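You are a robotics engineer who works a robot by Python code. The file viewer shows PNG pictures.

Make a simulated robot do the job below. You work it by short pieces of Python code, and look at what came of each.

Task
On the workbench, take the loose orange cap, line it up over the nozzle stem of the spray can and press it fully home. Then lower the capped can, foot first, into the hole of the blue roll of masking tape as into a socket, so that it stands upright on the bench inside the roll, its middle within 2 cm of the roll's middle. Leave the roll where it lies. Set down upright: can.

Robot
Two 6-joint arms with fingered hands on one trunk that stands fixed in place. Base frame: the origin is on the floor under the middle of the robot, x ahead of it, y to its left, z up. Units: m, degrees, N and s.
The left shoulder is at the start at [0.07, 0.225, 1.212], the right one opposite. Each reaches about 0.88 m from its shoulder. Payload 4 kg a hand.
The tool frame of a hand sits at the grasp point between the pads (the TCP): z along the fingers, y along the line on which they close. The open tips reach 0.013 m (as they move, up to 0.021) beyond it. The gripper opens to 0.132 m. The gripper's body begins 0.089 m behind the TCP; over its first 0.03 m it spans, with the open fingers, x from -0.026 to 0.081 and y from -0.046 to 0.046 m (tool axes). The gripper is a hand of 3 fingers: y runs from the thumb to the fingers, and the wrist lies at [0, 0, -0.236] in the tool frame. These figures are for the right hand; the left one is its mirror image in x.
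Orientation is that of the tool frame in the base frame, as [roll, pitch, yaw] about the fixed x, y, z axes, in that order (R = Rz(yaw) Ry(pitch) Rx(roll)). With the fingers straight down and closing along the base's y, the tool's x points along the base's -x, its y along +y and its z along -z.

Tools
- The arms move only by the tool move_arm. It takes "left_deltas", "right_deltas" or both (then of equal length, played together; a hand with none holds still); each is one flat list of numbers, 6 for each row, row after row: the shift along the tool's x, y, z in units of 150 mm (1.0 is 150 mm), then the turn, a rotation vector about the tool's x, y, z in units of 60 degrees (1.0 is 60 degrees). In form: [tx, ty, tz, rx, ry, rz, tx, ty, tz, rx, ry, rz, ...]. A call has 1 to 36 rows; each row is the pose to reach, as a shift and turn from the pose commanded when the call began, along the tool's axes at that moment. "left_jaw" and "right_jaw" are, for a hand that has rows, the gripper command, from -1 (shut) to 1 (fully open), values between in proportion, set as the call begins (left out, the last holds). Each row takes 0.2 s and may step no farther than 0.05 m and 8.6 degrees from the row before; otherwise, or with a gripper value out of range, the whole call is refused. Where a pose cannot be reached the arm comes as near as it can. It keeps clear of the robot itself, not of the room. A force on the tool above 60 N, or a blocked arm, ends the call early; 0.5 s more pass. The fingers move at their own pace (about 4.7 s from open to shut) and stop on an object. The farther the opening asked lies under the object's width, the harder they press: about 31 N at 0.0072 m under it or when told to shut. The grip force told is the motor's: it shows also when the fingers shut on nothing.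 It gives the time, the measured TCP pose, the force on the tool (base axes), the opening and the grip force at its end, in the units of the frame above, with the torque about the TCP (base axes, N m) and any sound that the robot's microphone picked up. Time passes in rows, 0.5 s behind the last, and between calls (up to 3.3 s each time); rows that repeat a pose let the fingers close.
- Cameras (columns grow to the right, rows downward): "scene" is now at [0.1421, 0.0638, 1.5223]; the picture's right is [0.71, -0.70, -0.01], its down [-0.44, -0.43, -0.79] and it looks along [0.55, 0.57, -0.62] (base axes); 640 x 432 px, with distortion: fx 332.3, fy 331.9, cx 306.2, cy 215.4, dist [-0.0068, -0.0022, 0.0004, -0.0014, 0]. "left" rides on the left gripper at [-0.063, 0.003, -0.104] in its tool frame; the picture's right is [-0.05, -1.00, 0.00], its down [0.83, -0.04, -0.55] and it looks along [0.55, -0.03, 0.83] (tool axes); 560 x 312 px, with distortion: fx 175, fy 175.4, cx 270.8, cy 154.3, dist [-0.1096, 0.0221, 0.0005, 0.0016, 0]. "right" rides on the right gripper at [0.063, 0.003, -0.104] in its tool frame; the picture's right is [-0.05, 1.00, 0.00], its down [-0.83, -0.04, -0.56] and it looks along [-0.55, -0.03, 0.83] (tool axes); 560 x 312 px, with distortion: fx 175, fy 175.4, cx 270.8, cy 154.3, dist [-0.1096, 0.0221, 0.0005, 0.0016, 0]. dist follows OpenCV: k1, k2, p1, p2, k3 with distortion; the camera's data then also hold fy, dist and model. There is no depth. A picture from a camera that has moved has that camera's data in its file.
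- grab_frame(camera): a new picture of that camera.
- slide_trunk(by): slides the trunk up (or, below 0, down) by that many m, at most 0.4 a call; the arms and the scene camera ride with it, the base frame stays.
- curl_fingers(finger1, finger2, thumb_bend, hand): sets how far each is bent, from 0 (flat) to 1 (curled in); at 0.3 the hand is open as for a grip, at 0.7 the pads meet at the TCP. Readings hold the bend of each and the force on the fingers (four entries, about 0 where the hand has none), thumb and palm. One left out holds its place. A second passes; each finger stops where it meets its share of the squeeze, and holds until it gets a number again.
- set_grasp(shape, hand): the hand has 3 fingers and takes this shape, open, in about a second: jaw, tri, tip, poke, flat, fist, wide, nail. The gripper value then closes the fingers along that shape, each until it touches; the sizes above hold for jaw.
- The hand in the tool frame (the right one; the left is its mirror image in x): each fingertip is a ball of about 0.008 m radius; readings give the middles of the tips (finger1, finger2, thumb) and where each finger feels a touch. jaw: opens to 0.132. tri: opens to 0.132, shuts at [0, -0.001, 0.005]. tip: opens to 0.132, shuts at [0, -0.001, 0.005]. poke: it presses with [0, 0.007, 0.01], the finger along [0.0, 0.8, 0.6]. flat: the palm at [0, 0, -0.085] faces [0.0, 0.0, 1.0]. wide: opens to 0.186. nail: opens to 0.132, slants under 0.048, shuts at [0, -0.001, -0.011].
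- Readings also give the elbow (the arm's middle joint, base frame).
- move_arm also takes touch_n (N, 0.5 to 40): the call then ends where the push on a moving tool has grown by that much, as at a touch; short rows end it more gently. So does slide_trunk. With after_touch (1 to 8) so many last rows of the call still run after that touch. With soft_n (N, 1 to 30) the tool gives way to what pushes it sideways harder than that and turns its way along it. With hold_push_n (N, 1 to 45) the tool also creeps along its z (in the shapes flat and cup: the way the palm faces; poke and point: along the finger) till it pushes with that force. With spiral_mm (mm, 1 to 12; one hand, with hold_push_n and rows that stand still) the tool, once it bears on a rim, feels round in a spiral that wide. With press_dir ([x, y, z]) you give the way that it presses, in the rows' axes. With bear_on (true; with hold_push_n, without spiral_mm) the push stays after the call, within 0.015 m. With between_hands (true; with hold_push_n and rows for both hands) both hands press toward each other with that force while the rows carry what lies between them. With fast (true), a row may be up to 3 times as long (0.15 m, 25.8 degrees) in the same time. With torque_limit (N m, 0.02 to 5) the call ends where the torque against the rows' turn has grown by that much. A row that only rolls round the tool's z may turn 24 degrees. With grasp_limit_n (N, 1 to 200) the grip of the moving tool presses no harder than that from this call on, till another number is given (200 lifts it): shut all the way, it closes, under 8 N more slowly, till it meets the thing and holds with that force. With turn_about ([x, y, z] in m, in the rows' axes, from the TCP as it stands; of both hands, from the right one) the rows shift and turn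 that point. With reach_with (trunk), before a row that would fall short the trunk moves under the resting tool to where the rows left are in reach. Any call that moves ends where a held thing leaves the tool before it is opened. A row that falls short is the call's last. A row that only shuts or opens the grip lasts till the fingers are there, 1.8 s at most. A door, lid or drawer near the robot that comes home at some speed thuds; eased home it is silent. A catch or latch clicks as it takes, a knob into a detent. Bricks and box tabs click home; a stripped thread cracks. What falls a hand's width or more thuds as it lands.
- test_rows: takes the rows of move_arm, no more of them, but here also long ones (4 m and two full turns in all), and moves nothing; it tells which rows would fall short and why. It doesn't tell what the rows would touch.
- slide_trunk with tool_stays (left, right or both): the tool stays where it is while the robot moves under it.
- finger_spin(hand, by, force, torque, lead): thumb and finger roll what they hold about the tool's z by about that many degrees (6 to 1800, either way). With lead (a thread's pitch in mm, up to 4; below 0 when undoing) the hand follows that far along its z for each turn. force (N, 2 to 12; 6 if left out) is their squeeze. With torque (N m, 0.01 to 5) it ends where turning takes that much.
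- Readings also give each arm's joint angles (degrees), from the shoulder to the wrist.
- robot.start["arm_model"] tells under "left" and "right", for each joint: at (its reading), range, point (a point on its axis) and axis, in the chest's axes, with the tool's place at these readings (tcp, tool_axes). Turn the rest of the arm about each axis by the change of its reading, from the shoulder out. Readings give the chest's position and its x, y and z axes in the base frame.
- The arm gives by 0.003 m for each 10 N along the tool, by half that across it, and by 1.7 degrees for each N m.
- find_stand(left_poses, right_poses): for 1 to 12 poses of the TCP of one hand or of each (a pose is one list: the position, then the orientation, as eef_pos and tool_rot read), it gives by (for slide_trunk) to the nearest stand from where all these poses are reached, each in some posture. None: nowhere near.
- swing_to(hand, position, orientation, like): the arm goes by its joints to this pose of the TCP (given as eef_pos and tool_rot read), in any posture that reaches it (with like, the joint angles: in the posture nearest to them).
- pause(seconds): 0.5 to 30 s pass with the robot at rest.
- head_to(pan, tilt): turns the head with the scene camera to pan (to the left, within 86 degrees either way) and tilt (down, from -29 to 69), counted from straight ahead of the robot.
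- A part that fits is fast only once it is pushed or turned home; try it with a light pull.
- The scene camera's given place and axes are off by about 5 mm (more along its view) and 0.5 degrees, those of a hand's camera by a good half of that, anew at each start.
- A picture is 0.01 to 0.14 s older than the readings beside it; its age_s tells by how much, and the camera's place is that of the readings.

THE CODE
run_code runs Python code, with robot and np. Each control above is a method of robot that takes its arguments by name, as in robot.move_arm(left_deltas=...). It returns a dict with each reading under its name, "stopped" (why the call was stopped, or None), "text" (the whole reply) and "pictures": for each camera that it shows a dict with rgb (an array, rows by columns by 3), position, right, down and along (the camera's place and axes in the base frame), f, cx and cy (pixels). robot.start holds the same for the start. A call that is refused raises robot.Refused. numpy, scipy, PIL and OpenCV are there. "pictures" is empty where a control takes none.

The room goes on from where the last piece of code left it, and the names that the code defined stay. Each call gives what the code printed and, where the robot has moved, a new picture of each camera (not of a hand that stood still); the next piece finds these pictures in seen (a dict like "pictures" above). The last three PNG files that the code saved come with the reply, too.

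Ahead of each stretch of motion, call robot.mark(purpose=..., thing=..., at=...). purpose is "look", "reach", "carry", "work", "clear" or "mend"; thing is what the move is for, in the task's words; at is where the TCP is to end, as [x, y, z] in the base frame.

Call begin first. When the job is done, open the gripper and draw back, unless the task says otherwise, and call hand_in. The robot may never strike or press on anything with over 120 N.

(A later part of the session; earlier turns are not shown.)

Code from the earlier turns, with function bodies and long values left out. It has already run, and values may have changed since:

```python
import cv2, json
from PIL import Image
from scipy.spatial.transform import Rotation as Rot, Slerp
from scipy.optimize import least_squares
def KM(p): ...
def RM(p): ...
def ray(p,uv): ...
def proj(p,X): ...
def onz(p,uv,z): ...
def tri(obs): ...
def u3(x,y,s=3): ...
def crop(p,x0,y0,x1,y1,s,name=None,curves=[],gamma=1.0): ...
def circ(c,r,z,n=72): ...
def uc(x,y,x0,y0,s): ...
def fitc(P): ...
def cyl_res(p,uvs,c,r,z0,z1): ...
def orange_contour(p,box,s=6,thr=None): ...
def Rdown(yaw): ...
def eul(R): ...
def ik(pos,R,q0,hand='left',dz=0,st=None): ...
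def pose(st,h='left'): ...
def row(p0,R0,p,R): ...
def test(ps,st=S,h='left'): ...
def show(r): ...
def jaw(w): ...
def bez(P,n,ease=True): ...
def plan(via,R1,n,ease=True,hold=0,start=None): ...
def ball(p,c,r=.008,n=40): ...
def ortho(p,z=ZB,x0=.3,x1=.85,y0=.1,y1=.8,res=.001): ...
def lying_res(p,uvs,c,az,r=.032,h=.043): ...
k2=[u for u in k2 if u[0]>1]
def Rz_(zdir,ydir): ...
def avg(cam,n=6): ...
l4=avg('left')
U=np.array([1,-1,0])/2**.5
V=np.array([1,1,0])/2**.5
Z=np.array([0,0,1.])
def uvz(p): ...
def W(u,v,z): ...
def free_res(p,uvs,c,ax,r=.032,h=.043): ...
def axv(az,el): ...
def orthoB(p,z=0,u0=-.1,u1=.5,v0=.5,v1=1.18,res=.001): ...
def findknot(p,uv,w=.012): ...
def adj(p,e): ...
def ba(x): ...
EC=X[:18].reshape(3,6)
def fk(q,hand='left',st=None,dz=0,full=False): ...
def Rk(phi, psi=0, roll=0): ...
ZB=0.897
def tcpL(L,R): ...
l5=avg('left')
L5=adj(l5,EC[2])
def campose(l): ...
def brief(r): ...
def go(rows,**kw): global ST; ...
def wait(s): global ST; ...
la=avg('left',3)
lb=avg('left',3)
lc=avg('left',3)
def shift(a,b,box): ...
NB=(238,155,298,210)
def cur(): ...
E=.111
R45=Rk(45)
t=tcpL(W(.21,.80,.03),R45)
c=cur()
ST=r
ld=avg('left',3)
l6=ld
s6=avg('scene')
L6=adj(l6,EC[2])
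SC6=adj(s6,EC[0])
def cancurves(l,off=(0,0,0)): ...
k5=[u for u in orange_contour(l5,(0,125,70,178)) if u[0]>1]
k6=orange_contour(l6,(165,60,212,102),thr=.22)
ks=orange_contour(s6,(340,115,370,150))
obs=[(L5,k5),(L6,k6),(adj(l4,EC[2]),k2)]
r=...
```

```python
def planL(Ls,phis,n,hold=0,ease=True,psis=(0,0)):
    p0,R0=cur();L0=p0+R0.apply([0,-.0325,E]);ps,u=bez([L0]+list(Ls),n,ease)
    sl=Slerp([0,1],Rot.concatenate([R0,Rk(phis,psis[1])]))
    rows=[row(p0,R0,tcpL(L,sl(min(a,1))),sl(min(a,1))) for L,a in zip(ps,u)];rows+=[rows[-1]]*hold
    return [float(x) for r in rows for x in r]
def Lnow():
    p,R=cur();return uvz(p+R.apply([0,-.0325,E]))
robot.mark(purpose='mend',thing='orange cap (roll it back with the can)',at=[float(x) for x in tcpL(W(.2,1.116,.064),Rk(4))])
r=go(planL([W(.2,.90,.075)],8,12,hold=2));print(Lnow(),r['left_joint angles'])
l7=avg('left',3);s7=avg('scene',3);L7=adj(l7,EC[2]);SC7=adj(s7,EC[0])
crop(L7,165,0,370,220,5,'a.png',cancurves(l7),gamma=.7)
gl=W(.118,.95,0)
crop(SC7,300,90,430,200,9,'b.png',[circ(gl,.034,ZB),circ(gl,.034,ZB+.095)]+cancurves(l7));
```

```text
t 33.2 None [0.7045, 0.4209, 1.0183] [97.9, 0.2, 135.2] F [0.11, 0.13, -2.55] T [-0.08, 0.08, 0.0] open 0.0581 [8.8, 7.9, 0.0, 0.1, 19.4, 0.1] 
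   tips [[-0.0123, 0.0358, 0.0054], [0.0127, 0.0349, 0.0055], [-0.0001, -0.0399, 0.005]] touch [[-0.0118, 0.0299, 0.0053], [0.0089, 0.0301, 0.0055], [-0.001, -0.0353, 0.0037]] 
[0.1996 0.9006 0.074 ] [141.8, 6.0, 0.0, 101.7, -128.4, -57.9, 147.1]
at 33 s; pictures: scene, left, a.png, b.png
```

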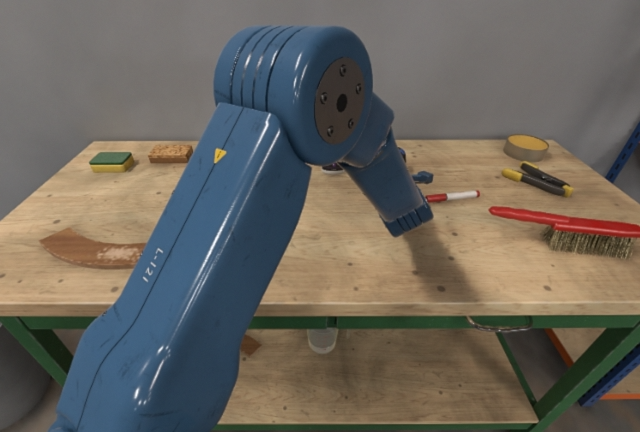

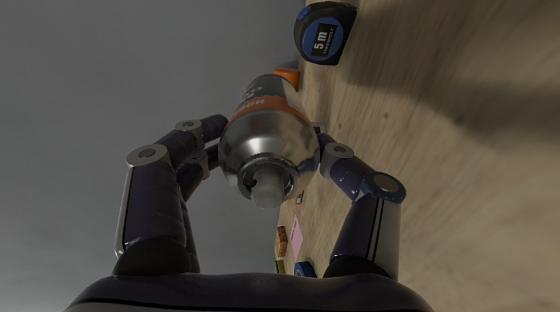

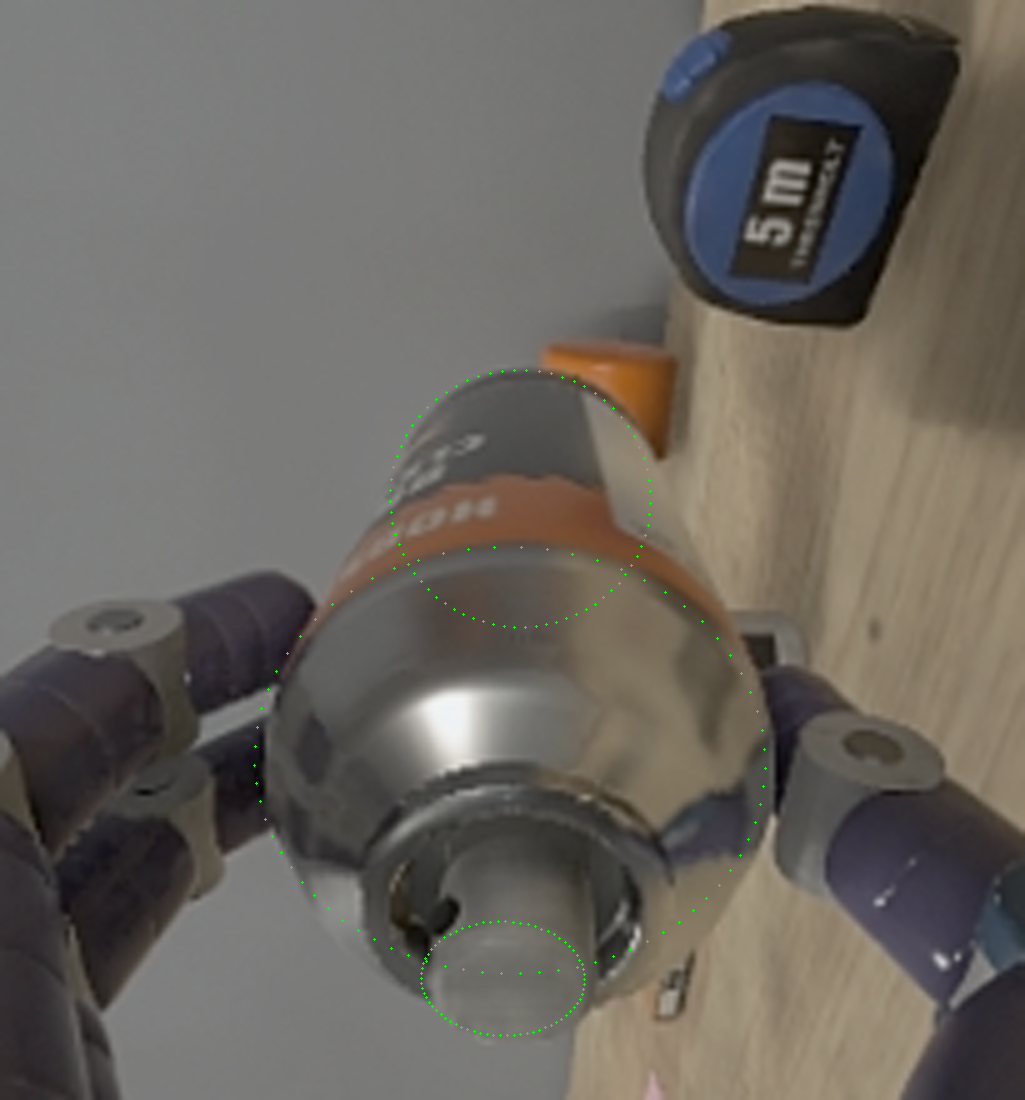

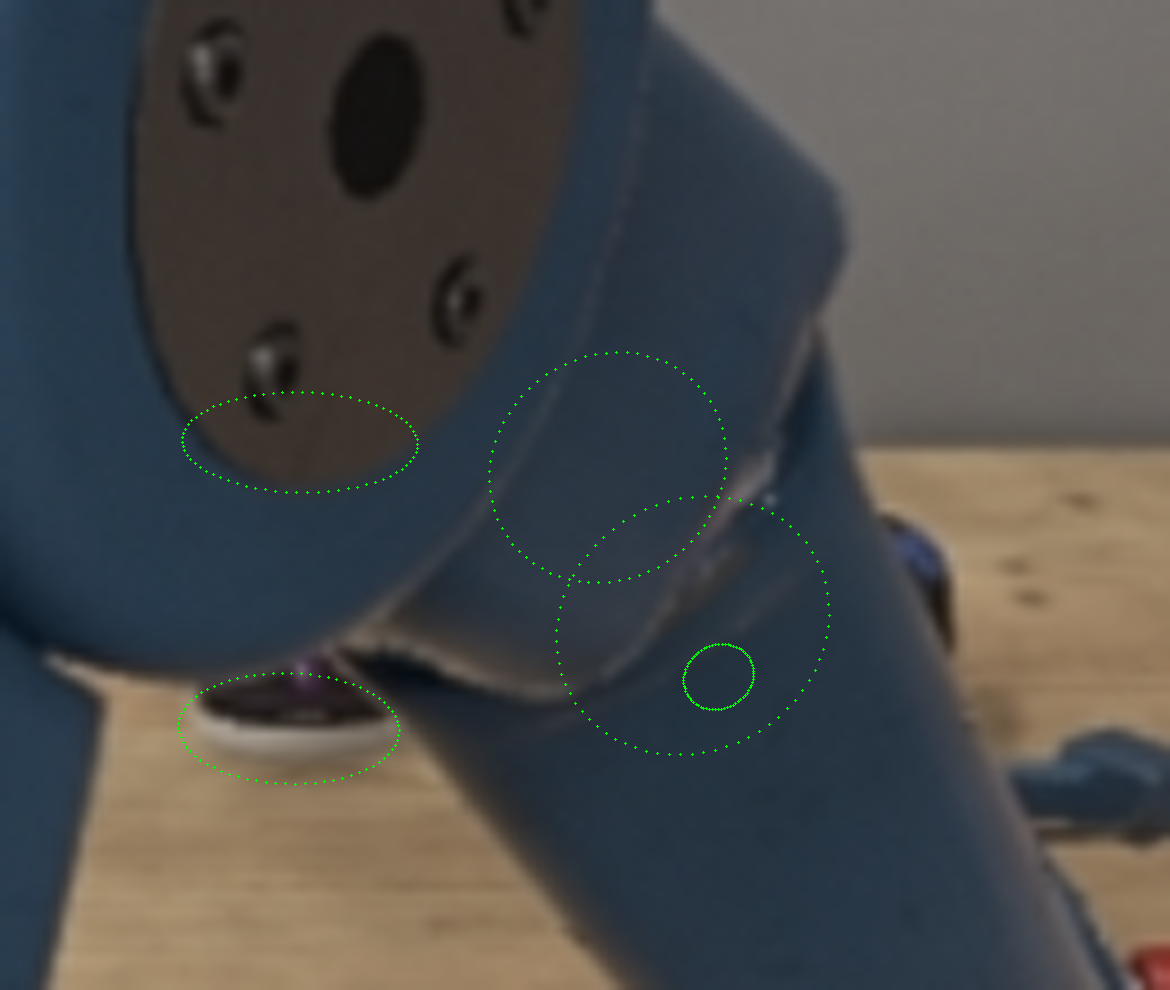

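```python
r=go(planL([W(.2,1.114,.076)],4,14,hold=3));print(Lnow(),r['left_joint angles'])
def capcurves(c,az=np.radians(135),r=.0325,h=.043):
    ax=np.array([np.cos(az),np.sin(az),0]);e1=np.array([-np.sin(az),np.cos(az),0]);t=np.linspace(0,6.283,50)
    return [c+s*ax*h/2+r*(np.outer(np.cos(t),e1)+np.outer(np.sin(t),Z)) for s in(-1,1)]
l8=avg('left',3);s8=avg('scene',3);L8=adj(l8,EC[2]);SC8=adj(s8,EC[0]);S8=ST
crop(L8,220,30,400,190,7,'a.png',cancurves(l8)[:1]+capcurves(W(.187,1.125,.032)),gamma=.7)
crop(SC8,300,90,430,200,9,'b.png');
```

```text
t 36.9 None [0.8567, 0.5699, 1.0133] [94.6, -0.2, 135.5] F [0.33, -0.11, -2.97] T [-0.09, 0.05, 0.01] open 0.0581 [8.8, 7.9, 0.1, 0.0, 19.4, 0.1] 
   tips [[-0.0123, 0.0358, 0.0054], [0.0127, 0.0349, 0.0055], [-0.0001, -0.0399, 0.005]] touch [[-0.0111, 0.0306, 0.0048], [0.0087, 0.0297, 0.005], [-0.0012, -0.0346, 0.004]] 
[0.2006 1.115  0.0749] [108.8, 17.3, 0.0, 37.2, -118.8, -33.9, 120.0]
at 37 s; pictures: scene, left, a.png, b.png
```

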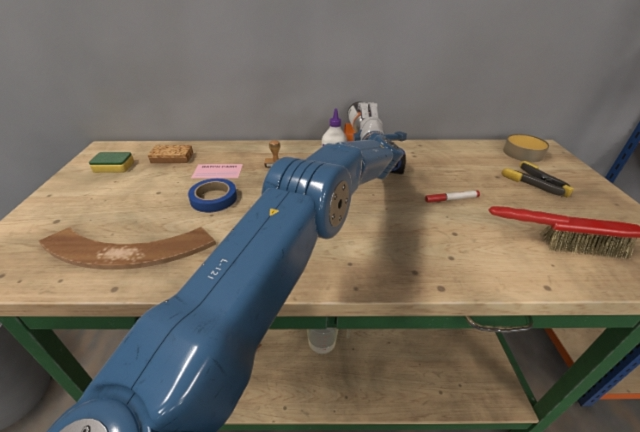

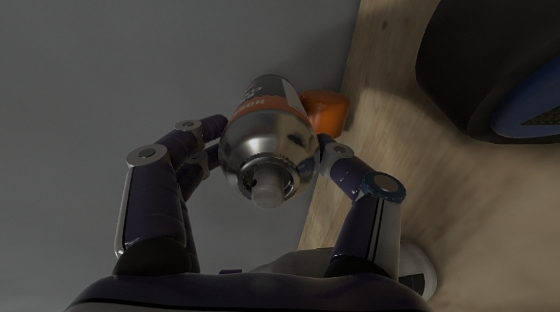

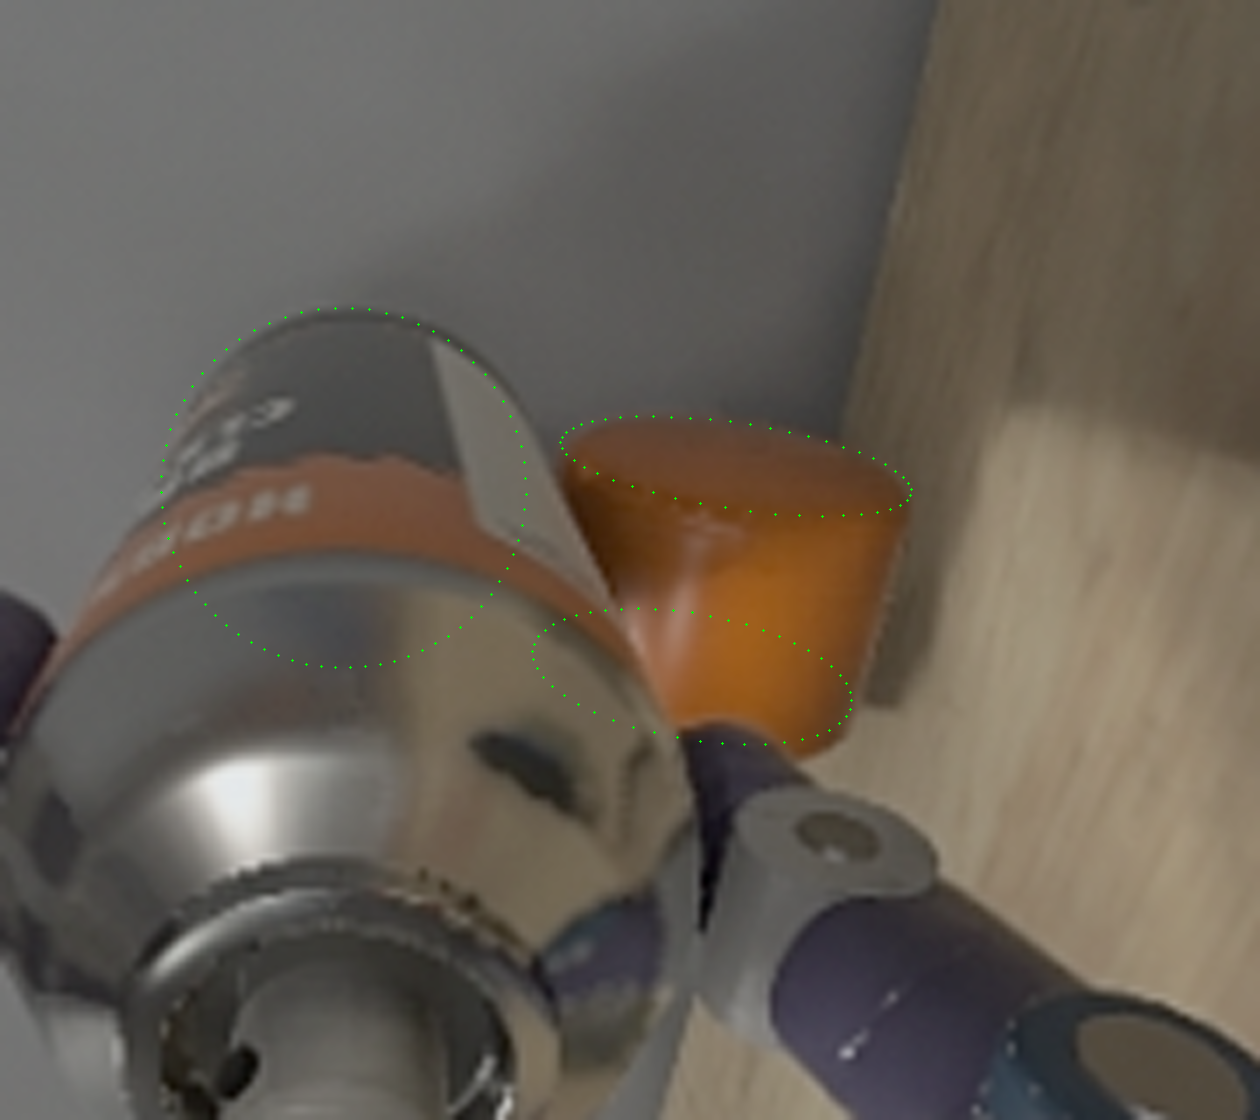

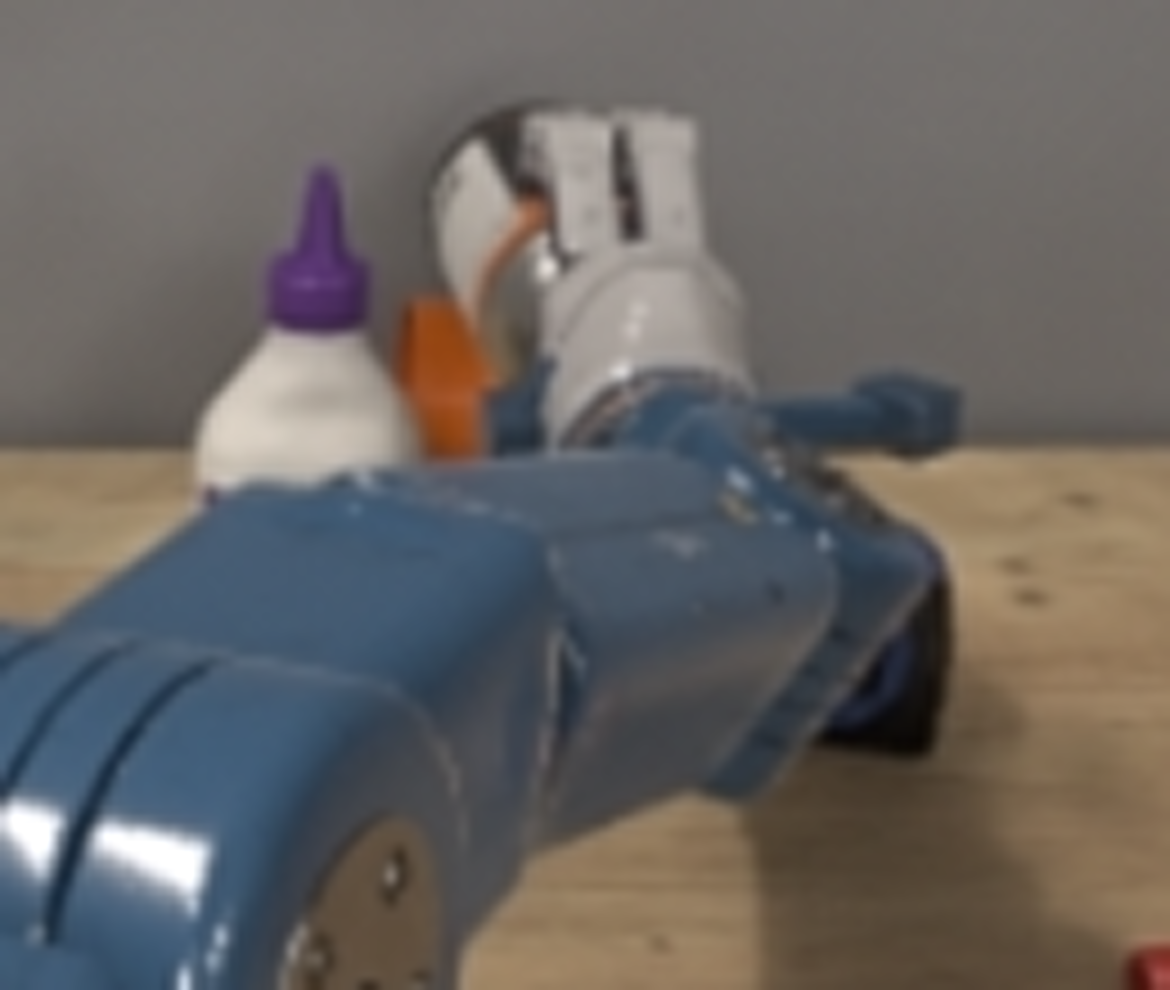

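```python
def planrel(ds,hold=0):
    p0,R0=cur();rows=[row(p0,R0,p0+d[0]*U+d[1]*V+d[2]*Z,R0) for d in ds];rows+=[rows[-1]]*hold
    return [float(x) for r in rows for x in r]
ds=[(-.003,.001,-.002),(-.006,.003,-.0045),(-.007,.004,-.007),(-.007,.004,-.009),(-.007,.004,-.0105),(-.007,.004,-.0115),(-.007,.004,-.012)]
rows=planrel(ds,4);print(robot.test_rows(left_deltas=rows)['text'])
r=go(rows,touch_n=2.5);print(Lnow(),r['left_joint angles'])
l9=avg('left',3);L9=adj(l9,EC[2])
crop(L9,220,30,400,190,7,'a.png',cancurves(l9)[:1]+capcurves(W(.187,1.125,.032)),gamma=.7);
```

```text
every row is in reach
left fingertips at the last pose, as now bent (base frame): [[0.866, 0.573, 1.037], [0.849, 0.591, 1.037], [0.853, 0.578, 0.962]]
t 38.5 stopped in row 6 (left hand): the force on the tool changed by as much as was asked; the commanded pose now lies on the row's line, as far along as the tool got [0.8534, 0.5777, 1.0068] [94.2, -0.1, 135.2] F [0.8, 1.1, -1.5] T [0.05, -0.04, -0.03] open 0.0581 [9.1, 8.2, 0.0, 0.0, 18.3, 0.0] 
   tips [[-0.0123, 0.0358, 0.0054], [0.0127, 0.0349, 0.0055], [-0.0001, -0.0399, 0.005]] touch [[-0.0109, 0.0301, 0.005], [0.0087, 0.03, 0.0048], [-0.0008, -0.0353, 0.0038]] 
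[0.1935 1.119  0.0695] [108.4, 18.2, 0.0, 38.0, -122.1, -33.7, 123.2]
at 38 s; pictures: scene, left, a.png
```

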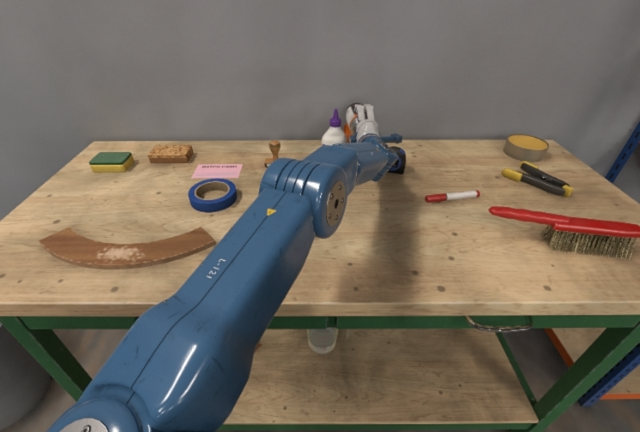

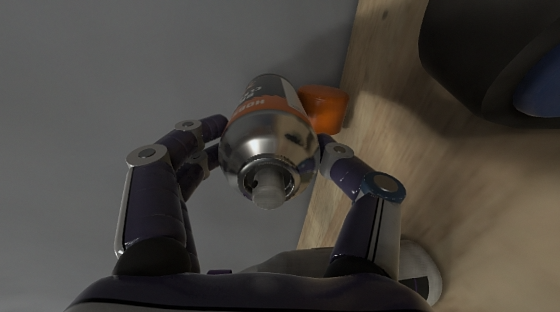

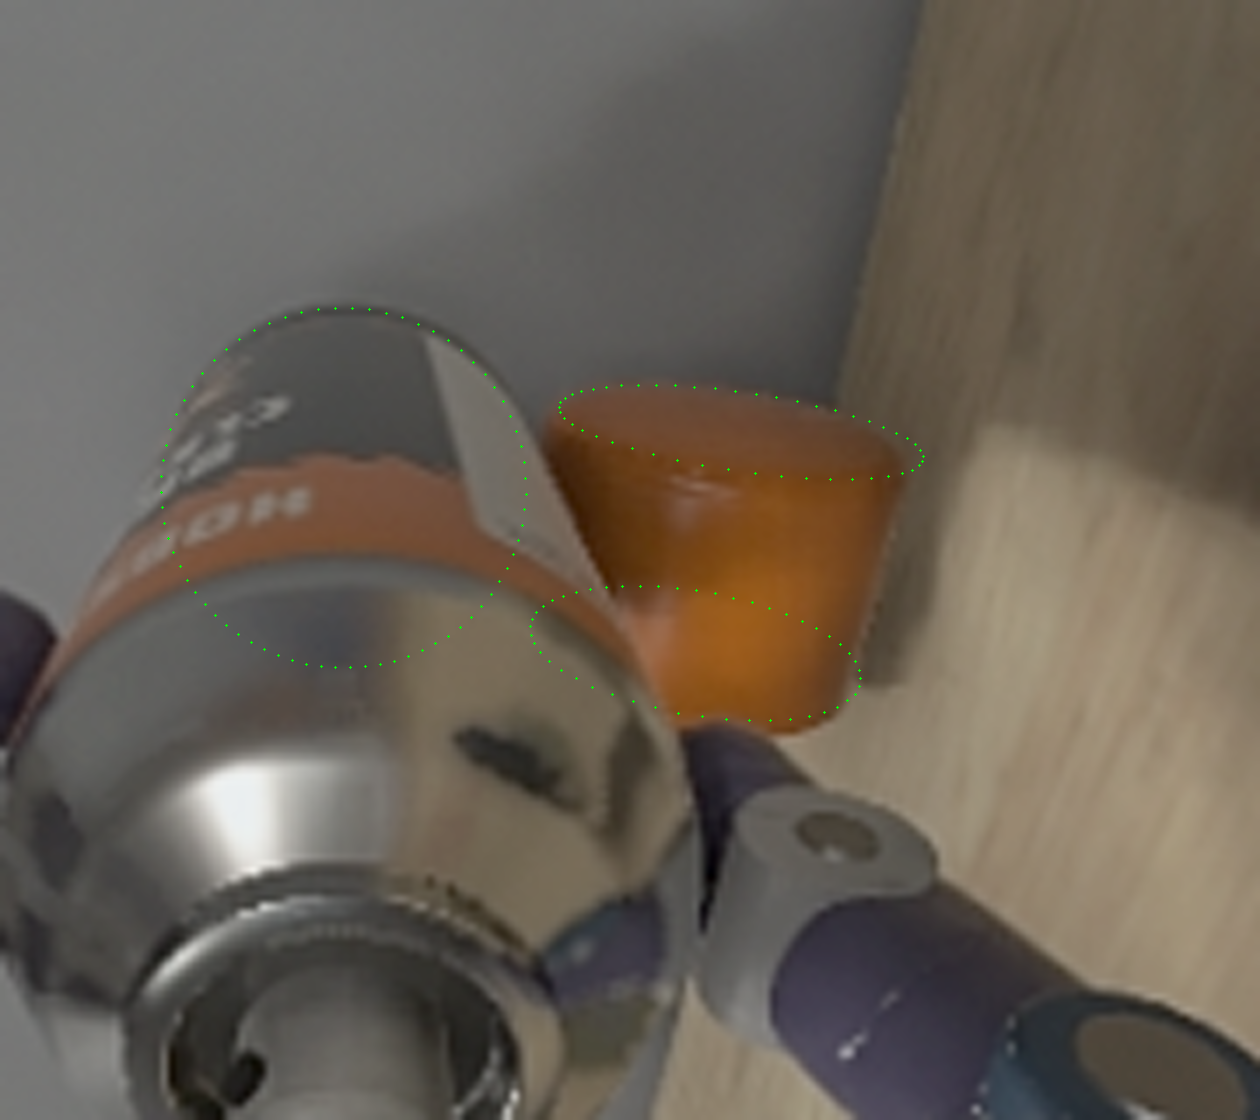

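```python
ds=[(0,-.003,-.0004),(0,-.009,-.0012),(0,-.018,-.003),(.001,-.028,-.003),(.005,-.034,.006),(.008,-.036,.018),(.009,-.036,.024)]
r=go(planrel(ds));
fr=[robot.grab_frame(camera='left') for _ in range(3)]
print([f.get('time_s') for f in fr],Lnow())
Image.fromarray(np.hstack([crop(adj(f['pictures']['left'],EC[2]),260,30,420,220,4,None,capcurves(W(.187,1.125,.034)),gamma=.7) for f in fr])).save('a.png')
```

```text
t 40.2 None [0.8335, 0.5462, 1.0303] [94.5, 0.0, 134.9] F [0.6, 0.1, -2.7] T [-0.09, 0.1, 0.02] open 0.0581 [8.7, 7.9, 0.0, 0.1, 19.4, 0.1] 
   tips [[-0.0123, 0.0358, 0.0054], [0.0127, 0.0349, 0.0055], [-0.0001, -0.0399, 0.005]] touch [[-0.011, 0.0298, 0.0046], [0.0093, 0.0295, 0.0053], [-0.0002, -0.0353, 0.0045]] 
[None, None, None] [0.2026 1.0822 0.0925]
at 40 s; pictures: scene, left, a.png
```

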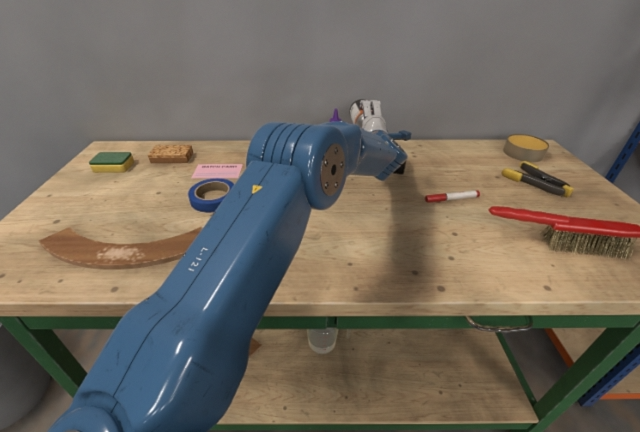

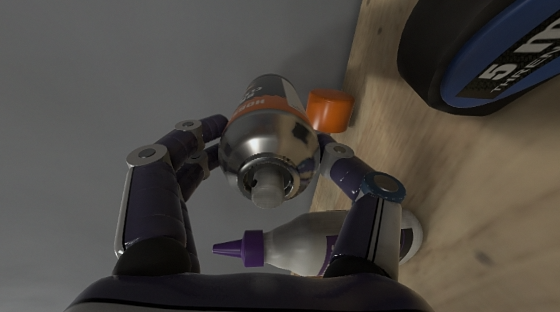

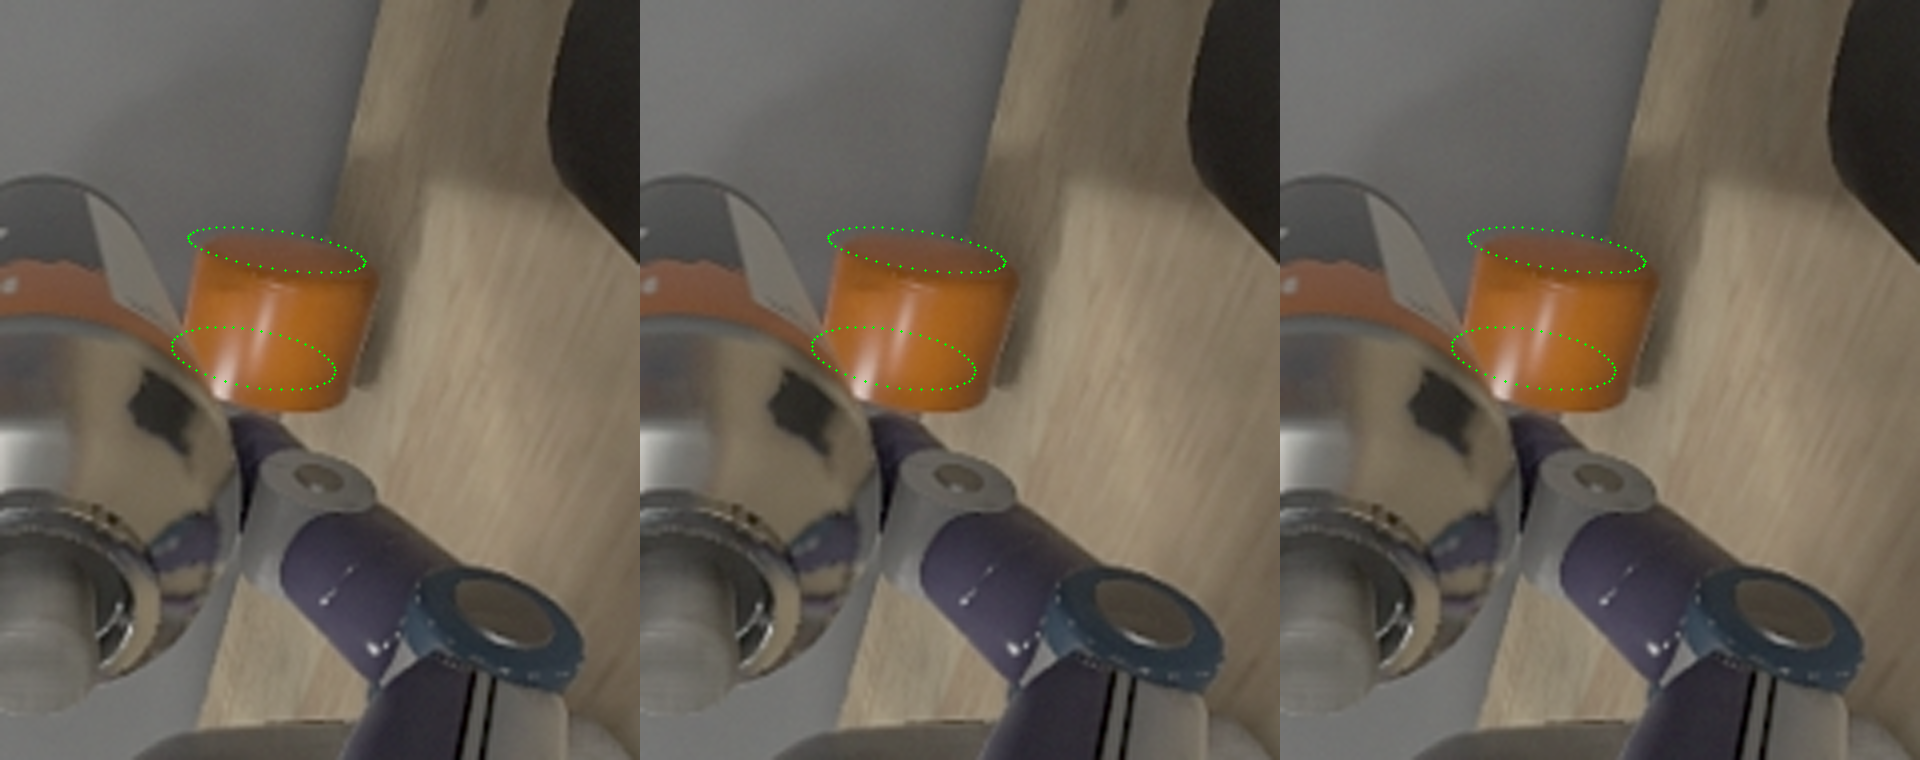

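```python
def fitlying(L,box,x0,thr=.2,excl=None):
    k=orange_contour(L,box,thr=thr)
    if excl: k=[u for u in k if not excl(u)]
    r=least_squares(lambda v:lying_res(L,k,W(v[0],v[1],.033),v[2],.0325,.044),x0,diff_step=1e-4,loss='soft_l1',f_scale=.0005)
    print('u,v',r.x[:2],'az',np.degrees(r.x[2]).round(1),np.std(r.fun).round(4));return r.x
la_=adj(fr[0]['pictures']['left'],EC[2]);fitlying(la_,(303,80,365,137),[.187,1.11,2.35],excl=lambda u:u[0]<316 and u[1]>112)
l=avg('left',2);L=adj(l,EC[2]);x=fitlying(L,(303,80,375,140),[.187,1.11,2.35],excl=lambda u:u[0]<316 and u[1]>112)
crop(L,200,30,460,250,5,'a.png',capcurves(W(x[0],x[1],.033),x[2]),gamma=.7);
```

```text
u,v [0.1841 1.1146] az 133.3 0.0023
u,v [0.184  1.1147] az 133.9 0.0027
at 40 s; pictures: a.png
```

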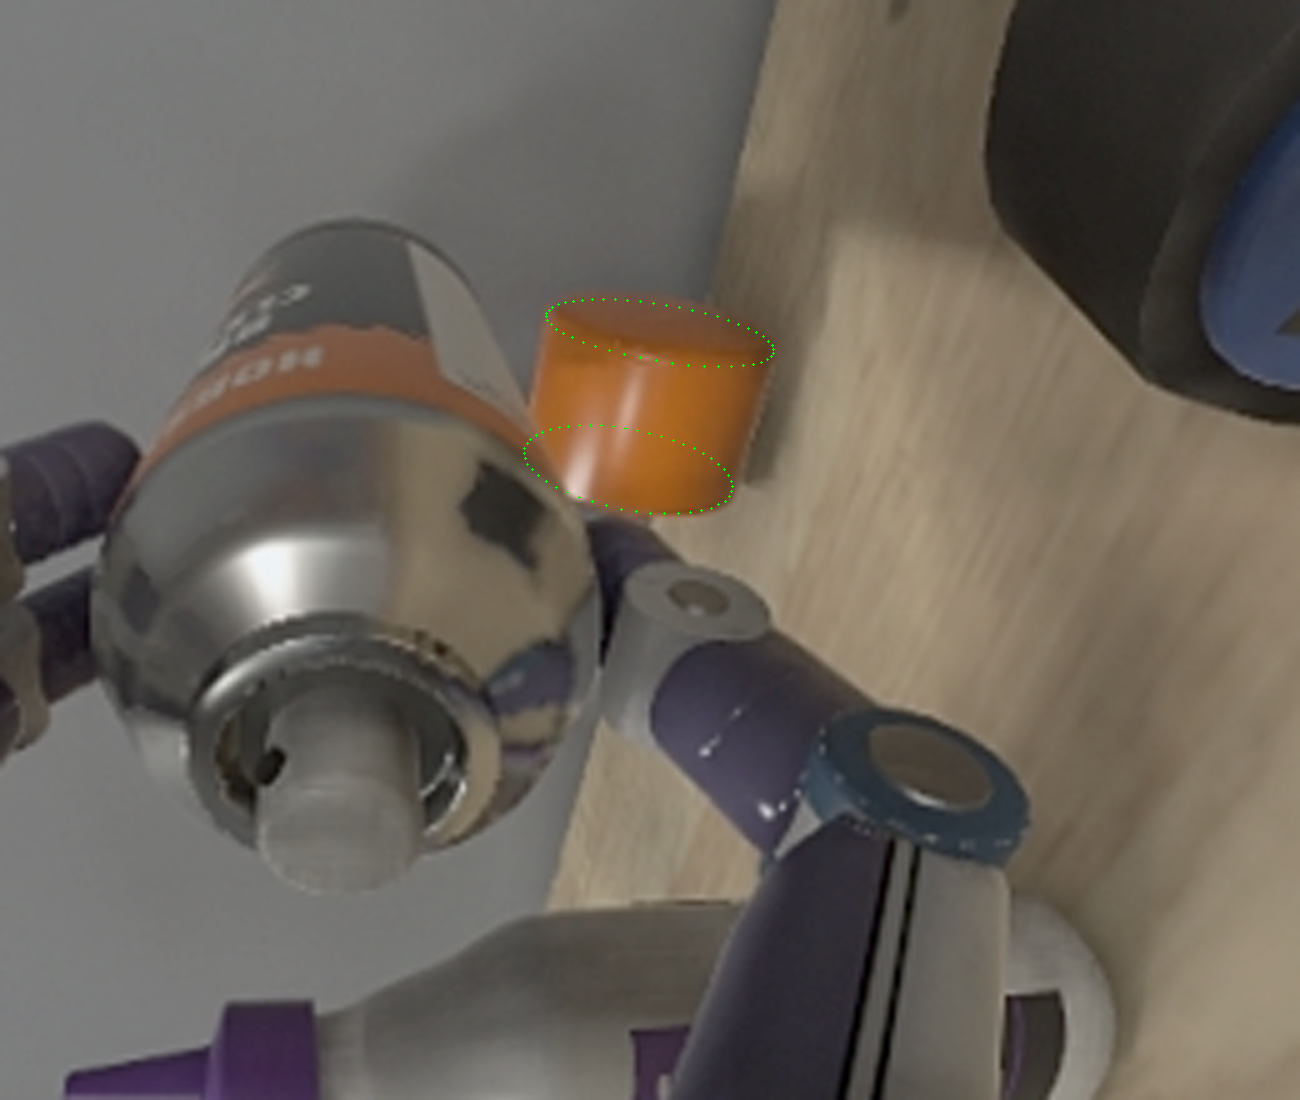

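```python
def stroke_rows(over,n,phi=4,th=30,du=.006,lift=.016):
    # pull back so that the cap rolls under the can's side, then under its rim; speed grows evenly
    R=.033;ph=np.radians(phi);pts=[(0,0)]
    s=max(0,over-R*np.sin(ph))/np.cos(ph)
    t0=-ph if s>0 else -np.arcsin(np.clip(over/R,-1,1))
    v0,z0=-s*(1+np.cos(ph)),s*np.sin(ph)
    for t in np.linspace(t0,np.radians(th),30): pts.append((v0-R*(t-t0+np.sin(t)-np.sin(t0))-1e-7,z0+R*(np.cos(t)-np.cos(t0))))
    pts=np.array(pts);D=-pts[-1,0];ds=[]
    for k in range(1,n+1):
        d=D*(k/n)**1.5;ds.append((du*k/n*.5,-d,float(np.interp(d,-pts[:,0],pts[:,1]))))
    e=ds[-1];ds+=[(du*.75,e[1]-.008,e[2]+.005),(du,e[1]-.010,e[2]+lift)]
    return ds
r=go(planL([W(.195,1.112,.088),W(.194,1.118,.075)],4,5));print(Lnow())
r=go(planrel([(0,0,-.0015*k) for k in range(1,9)],2),touch_n=2.5);L0=Lnow();print(L0)
if r['stopped']:
    ds=stroke_rows(L0[1]-x[1],4);print(np.array(ds))
    r=go(planrel(ds));print(Lnow())
```

```text
t 42.2 None [0.8524, 0.5774, 1.014] [94.1, -0.2, 135.4] F [-1.2, -0.3, -3.7] T [-0.06, 0.06, 0.0] open 0.0581 [8.8, 7.9, 0.1, 0.1, 19.3, 0.0] 
   tips [[-0.0123, 0.0358, 0.0054], [0.0127, 0.0349, 0.0055], [-0.0001, -0.0399, 0.005]] touch [[-0.0112, 0.0287, 0.0052], [0.0096, 0.0296, 0.0045], [-0.0014, -0.0347, 0.0038]] 
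[0.1936 1.1181 0.0762]
t 44.4 stopped in row 8 (left hand): the force on the tool changed by as much as was asked; the commanded pose now lies on the row's line, as far along as the tool got [0.8521, 0.5765, 1.0051] [93.5, -0.1, 135.3] F [0.0, -0.6, -0.3] T [0.05, -0.05, 0.03] open 0.0581 [9.3, 8.4, 0.0, 0.0, 18.3, 0.0] 
   tips [[-0.0123, 0.0358, 0.0054], [0.0127, 0.0349, 0.0055], [-0.0001, -0.0399, 0.005]] touch [[-0.0107, 0.0296, 0.0047], [0.0092, 0.03, 0.0048], [-0.0017, -0.0351, 0.0036]] 
[0.1935 1.1179 0.0694]
[[ 0.0008 -0.005   0.0001]
 [ 0.0015 -0.0142 -0.0001]
 [ 0.0023 -0.0261 -0.0013]
 [ 0.003  -0.0402 -0.0043]
 [ 0.0045 -0.0482  0.0007]
 [ 0.006  -0.0502  0.0117]]
t 46.0 None [0.8195, 0.537, 1.0168] [93.6, -0.1, 135.0] F [-0.1, -0.6, -3.2] T [-0.07, 0.07, -0.01] open 0.0581 [8.7, 8.0, 0.0, 0.1, 19.3, 0.0] 
   tips [[-0.0123, 0.0358, 0.0054], [0.0127, 0.0349, 0.0055], [0.0007, -0.0412, 0.0042]] touch [[-0.0109, 0.0302, 0.0055], [0.0085, 0.0298, 0.0055], [-0.001, -0.0352, 0.0037]] 
[0.1988 1.0663 0.0794]
at 46 s; pictures: scene, left
```

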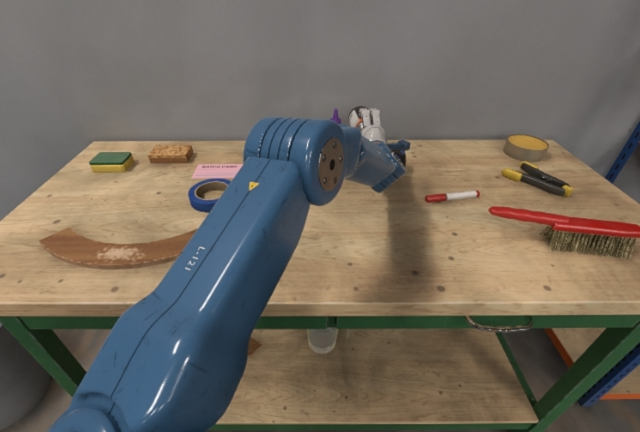

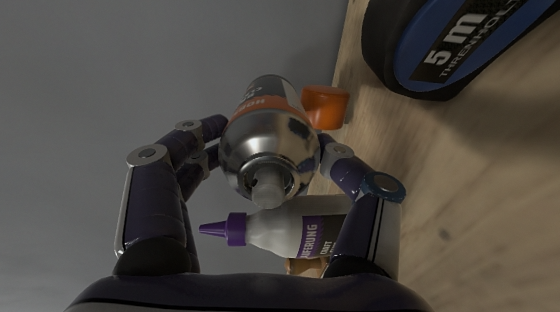

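```python
canedge=lambda u:u[0]<299+(u[1]-90)*.42+3
l=avg('left',2);L=adj(l,EC[2]);x=fitlying(L,(299,75,375,134),[.187,1.09,2.35],excl=canedge,thr=.22)
crop(L,200,30,460,250,5,'a.png',capcurves(W(x[0],x[1],.033),x[2])+cancurves(l),gamma=.7);
```

```text
u,v [0.1864 1.0919] az 138.5 0.0008
at 46 s; pictures: a.png
```

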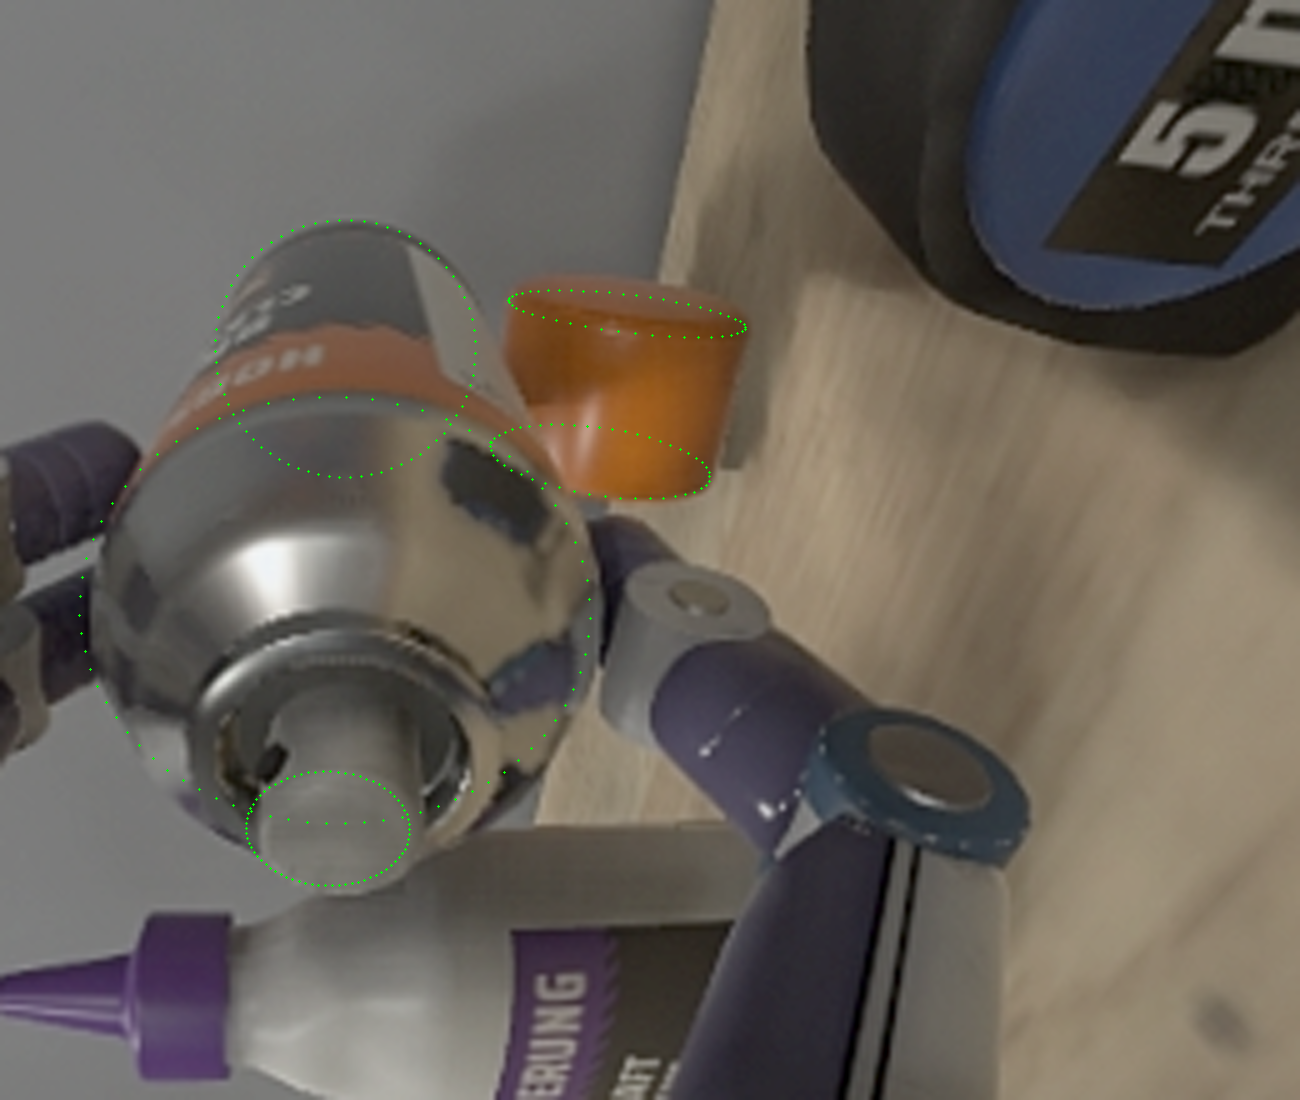

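```python
def stroke(x,u,L0v,n):
    Ln=Lnow();over=L0v-x[1];zc=.0695-max(0,over-.003)*np.tan(np.radians(4))
    go(planL([W(u,L0v-.005,max(Ln[2],.080)),W(u,L0v,zc+.007)],4,max(5,int((L0v-Ln[1])/.016)+2)))
    r=go(planrel([(0,0,-.0015*k) for k in range(1,10)],2),touch_n=2.5);L0=Lnow();print('touch at',L0)
    if r['stopped'] and 'force' in r['stopped']:
        go(planrel(stroke_rows(L0[1]-x[1],n,du=.003,lift=.018)));print(Lnow())
def look(x):
    l=avg('left',2);L=adj(l,EC[2]);x=fitlying(L,(299,65,375,134),[x[0],Lnow()[1]+.026,x[2]],excl=canedge,thr=.2)
    crop(L,180,0,480,260,5,'a.png',capcurves(W(x[0],x[1],.033),x[2])+cancurves(l),gamma=.7);return x
stroke(x,.197,1.116,6);x=look(x)
```

```text
t 47.6 None [0.8551, 0.5732, 1.013] [94.2, -0.1, 135.6] F [-0.7, -0.3, -3.7] T [-0.09, 0.09, -0.03] open 0.0583 [9.6, 7.4, 0.0, 0.1, 19.7, 0.0] 
   tips [[-0.0127, 0.0349, 0.0034], [0.0124, 0.0331, 0.004], [0.0007, -0.0412, 0.0042]] touch [[-0.0108, 0.0294, 0.0045], [0.009, 0.0287, 0.0059], [-0.0007, -0.0353, 0.0044]] 
t 49.9 stopped in row 9 (left hand): the force on the tool changed by as much as was asked; the commanded pose now lies on the row's line, as far along as the tool got [0.8541, 0.5722, 1.0046] [94.2, 0.0, 135.6] F [-0.8, 0.4, -0.7] T [-0.01, 0.0, 0.04] open 0.0586 [9.6, 8.2, 0.0, 0.0, 18.7, 0.1] 
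   tips [[-0.0127, 0.0349, 0.0034], [0.0121, 0.0348, 0.0048], [0.0007, -0.0412, 0.0042]] touch [[-0.0107, 0.0299, 0.0036], [0.0089, 0.0295, 0.0048], [-0.0007, -0.0346, 0.0045]] 
touch at [0.1972 1.1166 0.0669]
t 52.0 None [0.7881, 0.5052, 1.0171] [94.0, -0.2, 134.8] F [-0.5, 0.3, -2.9] T [-0.08, 0.09, 0.01] open 0.0586 [8.9, 7.9, 0.0, 0.0, 19.5, 0.0] 
   tips [[-0.0127, 0.0349, 0.0034], [0.0116, 0.0345, 0.0047], [0.0007, -0.0412, 0.0042]] touch [[-0.0113, 0.0299, 0.0045], [0.0089, 0.029, 0.0055], [-0.0012, -0.0344, 0.0039]] 
[0.1995 1.0223 0.0811]
u,v [0.1867 1.0379] az 137.4 0.001
at 52 s; pictures: scene, left, a.png
```

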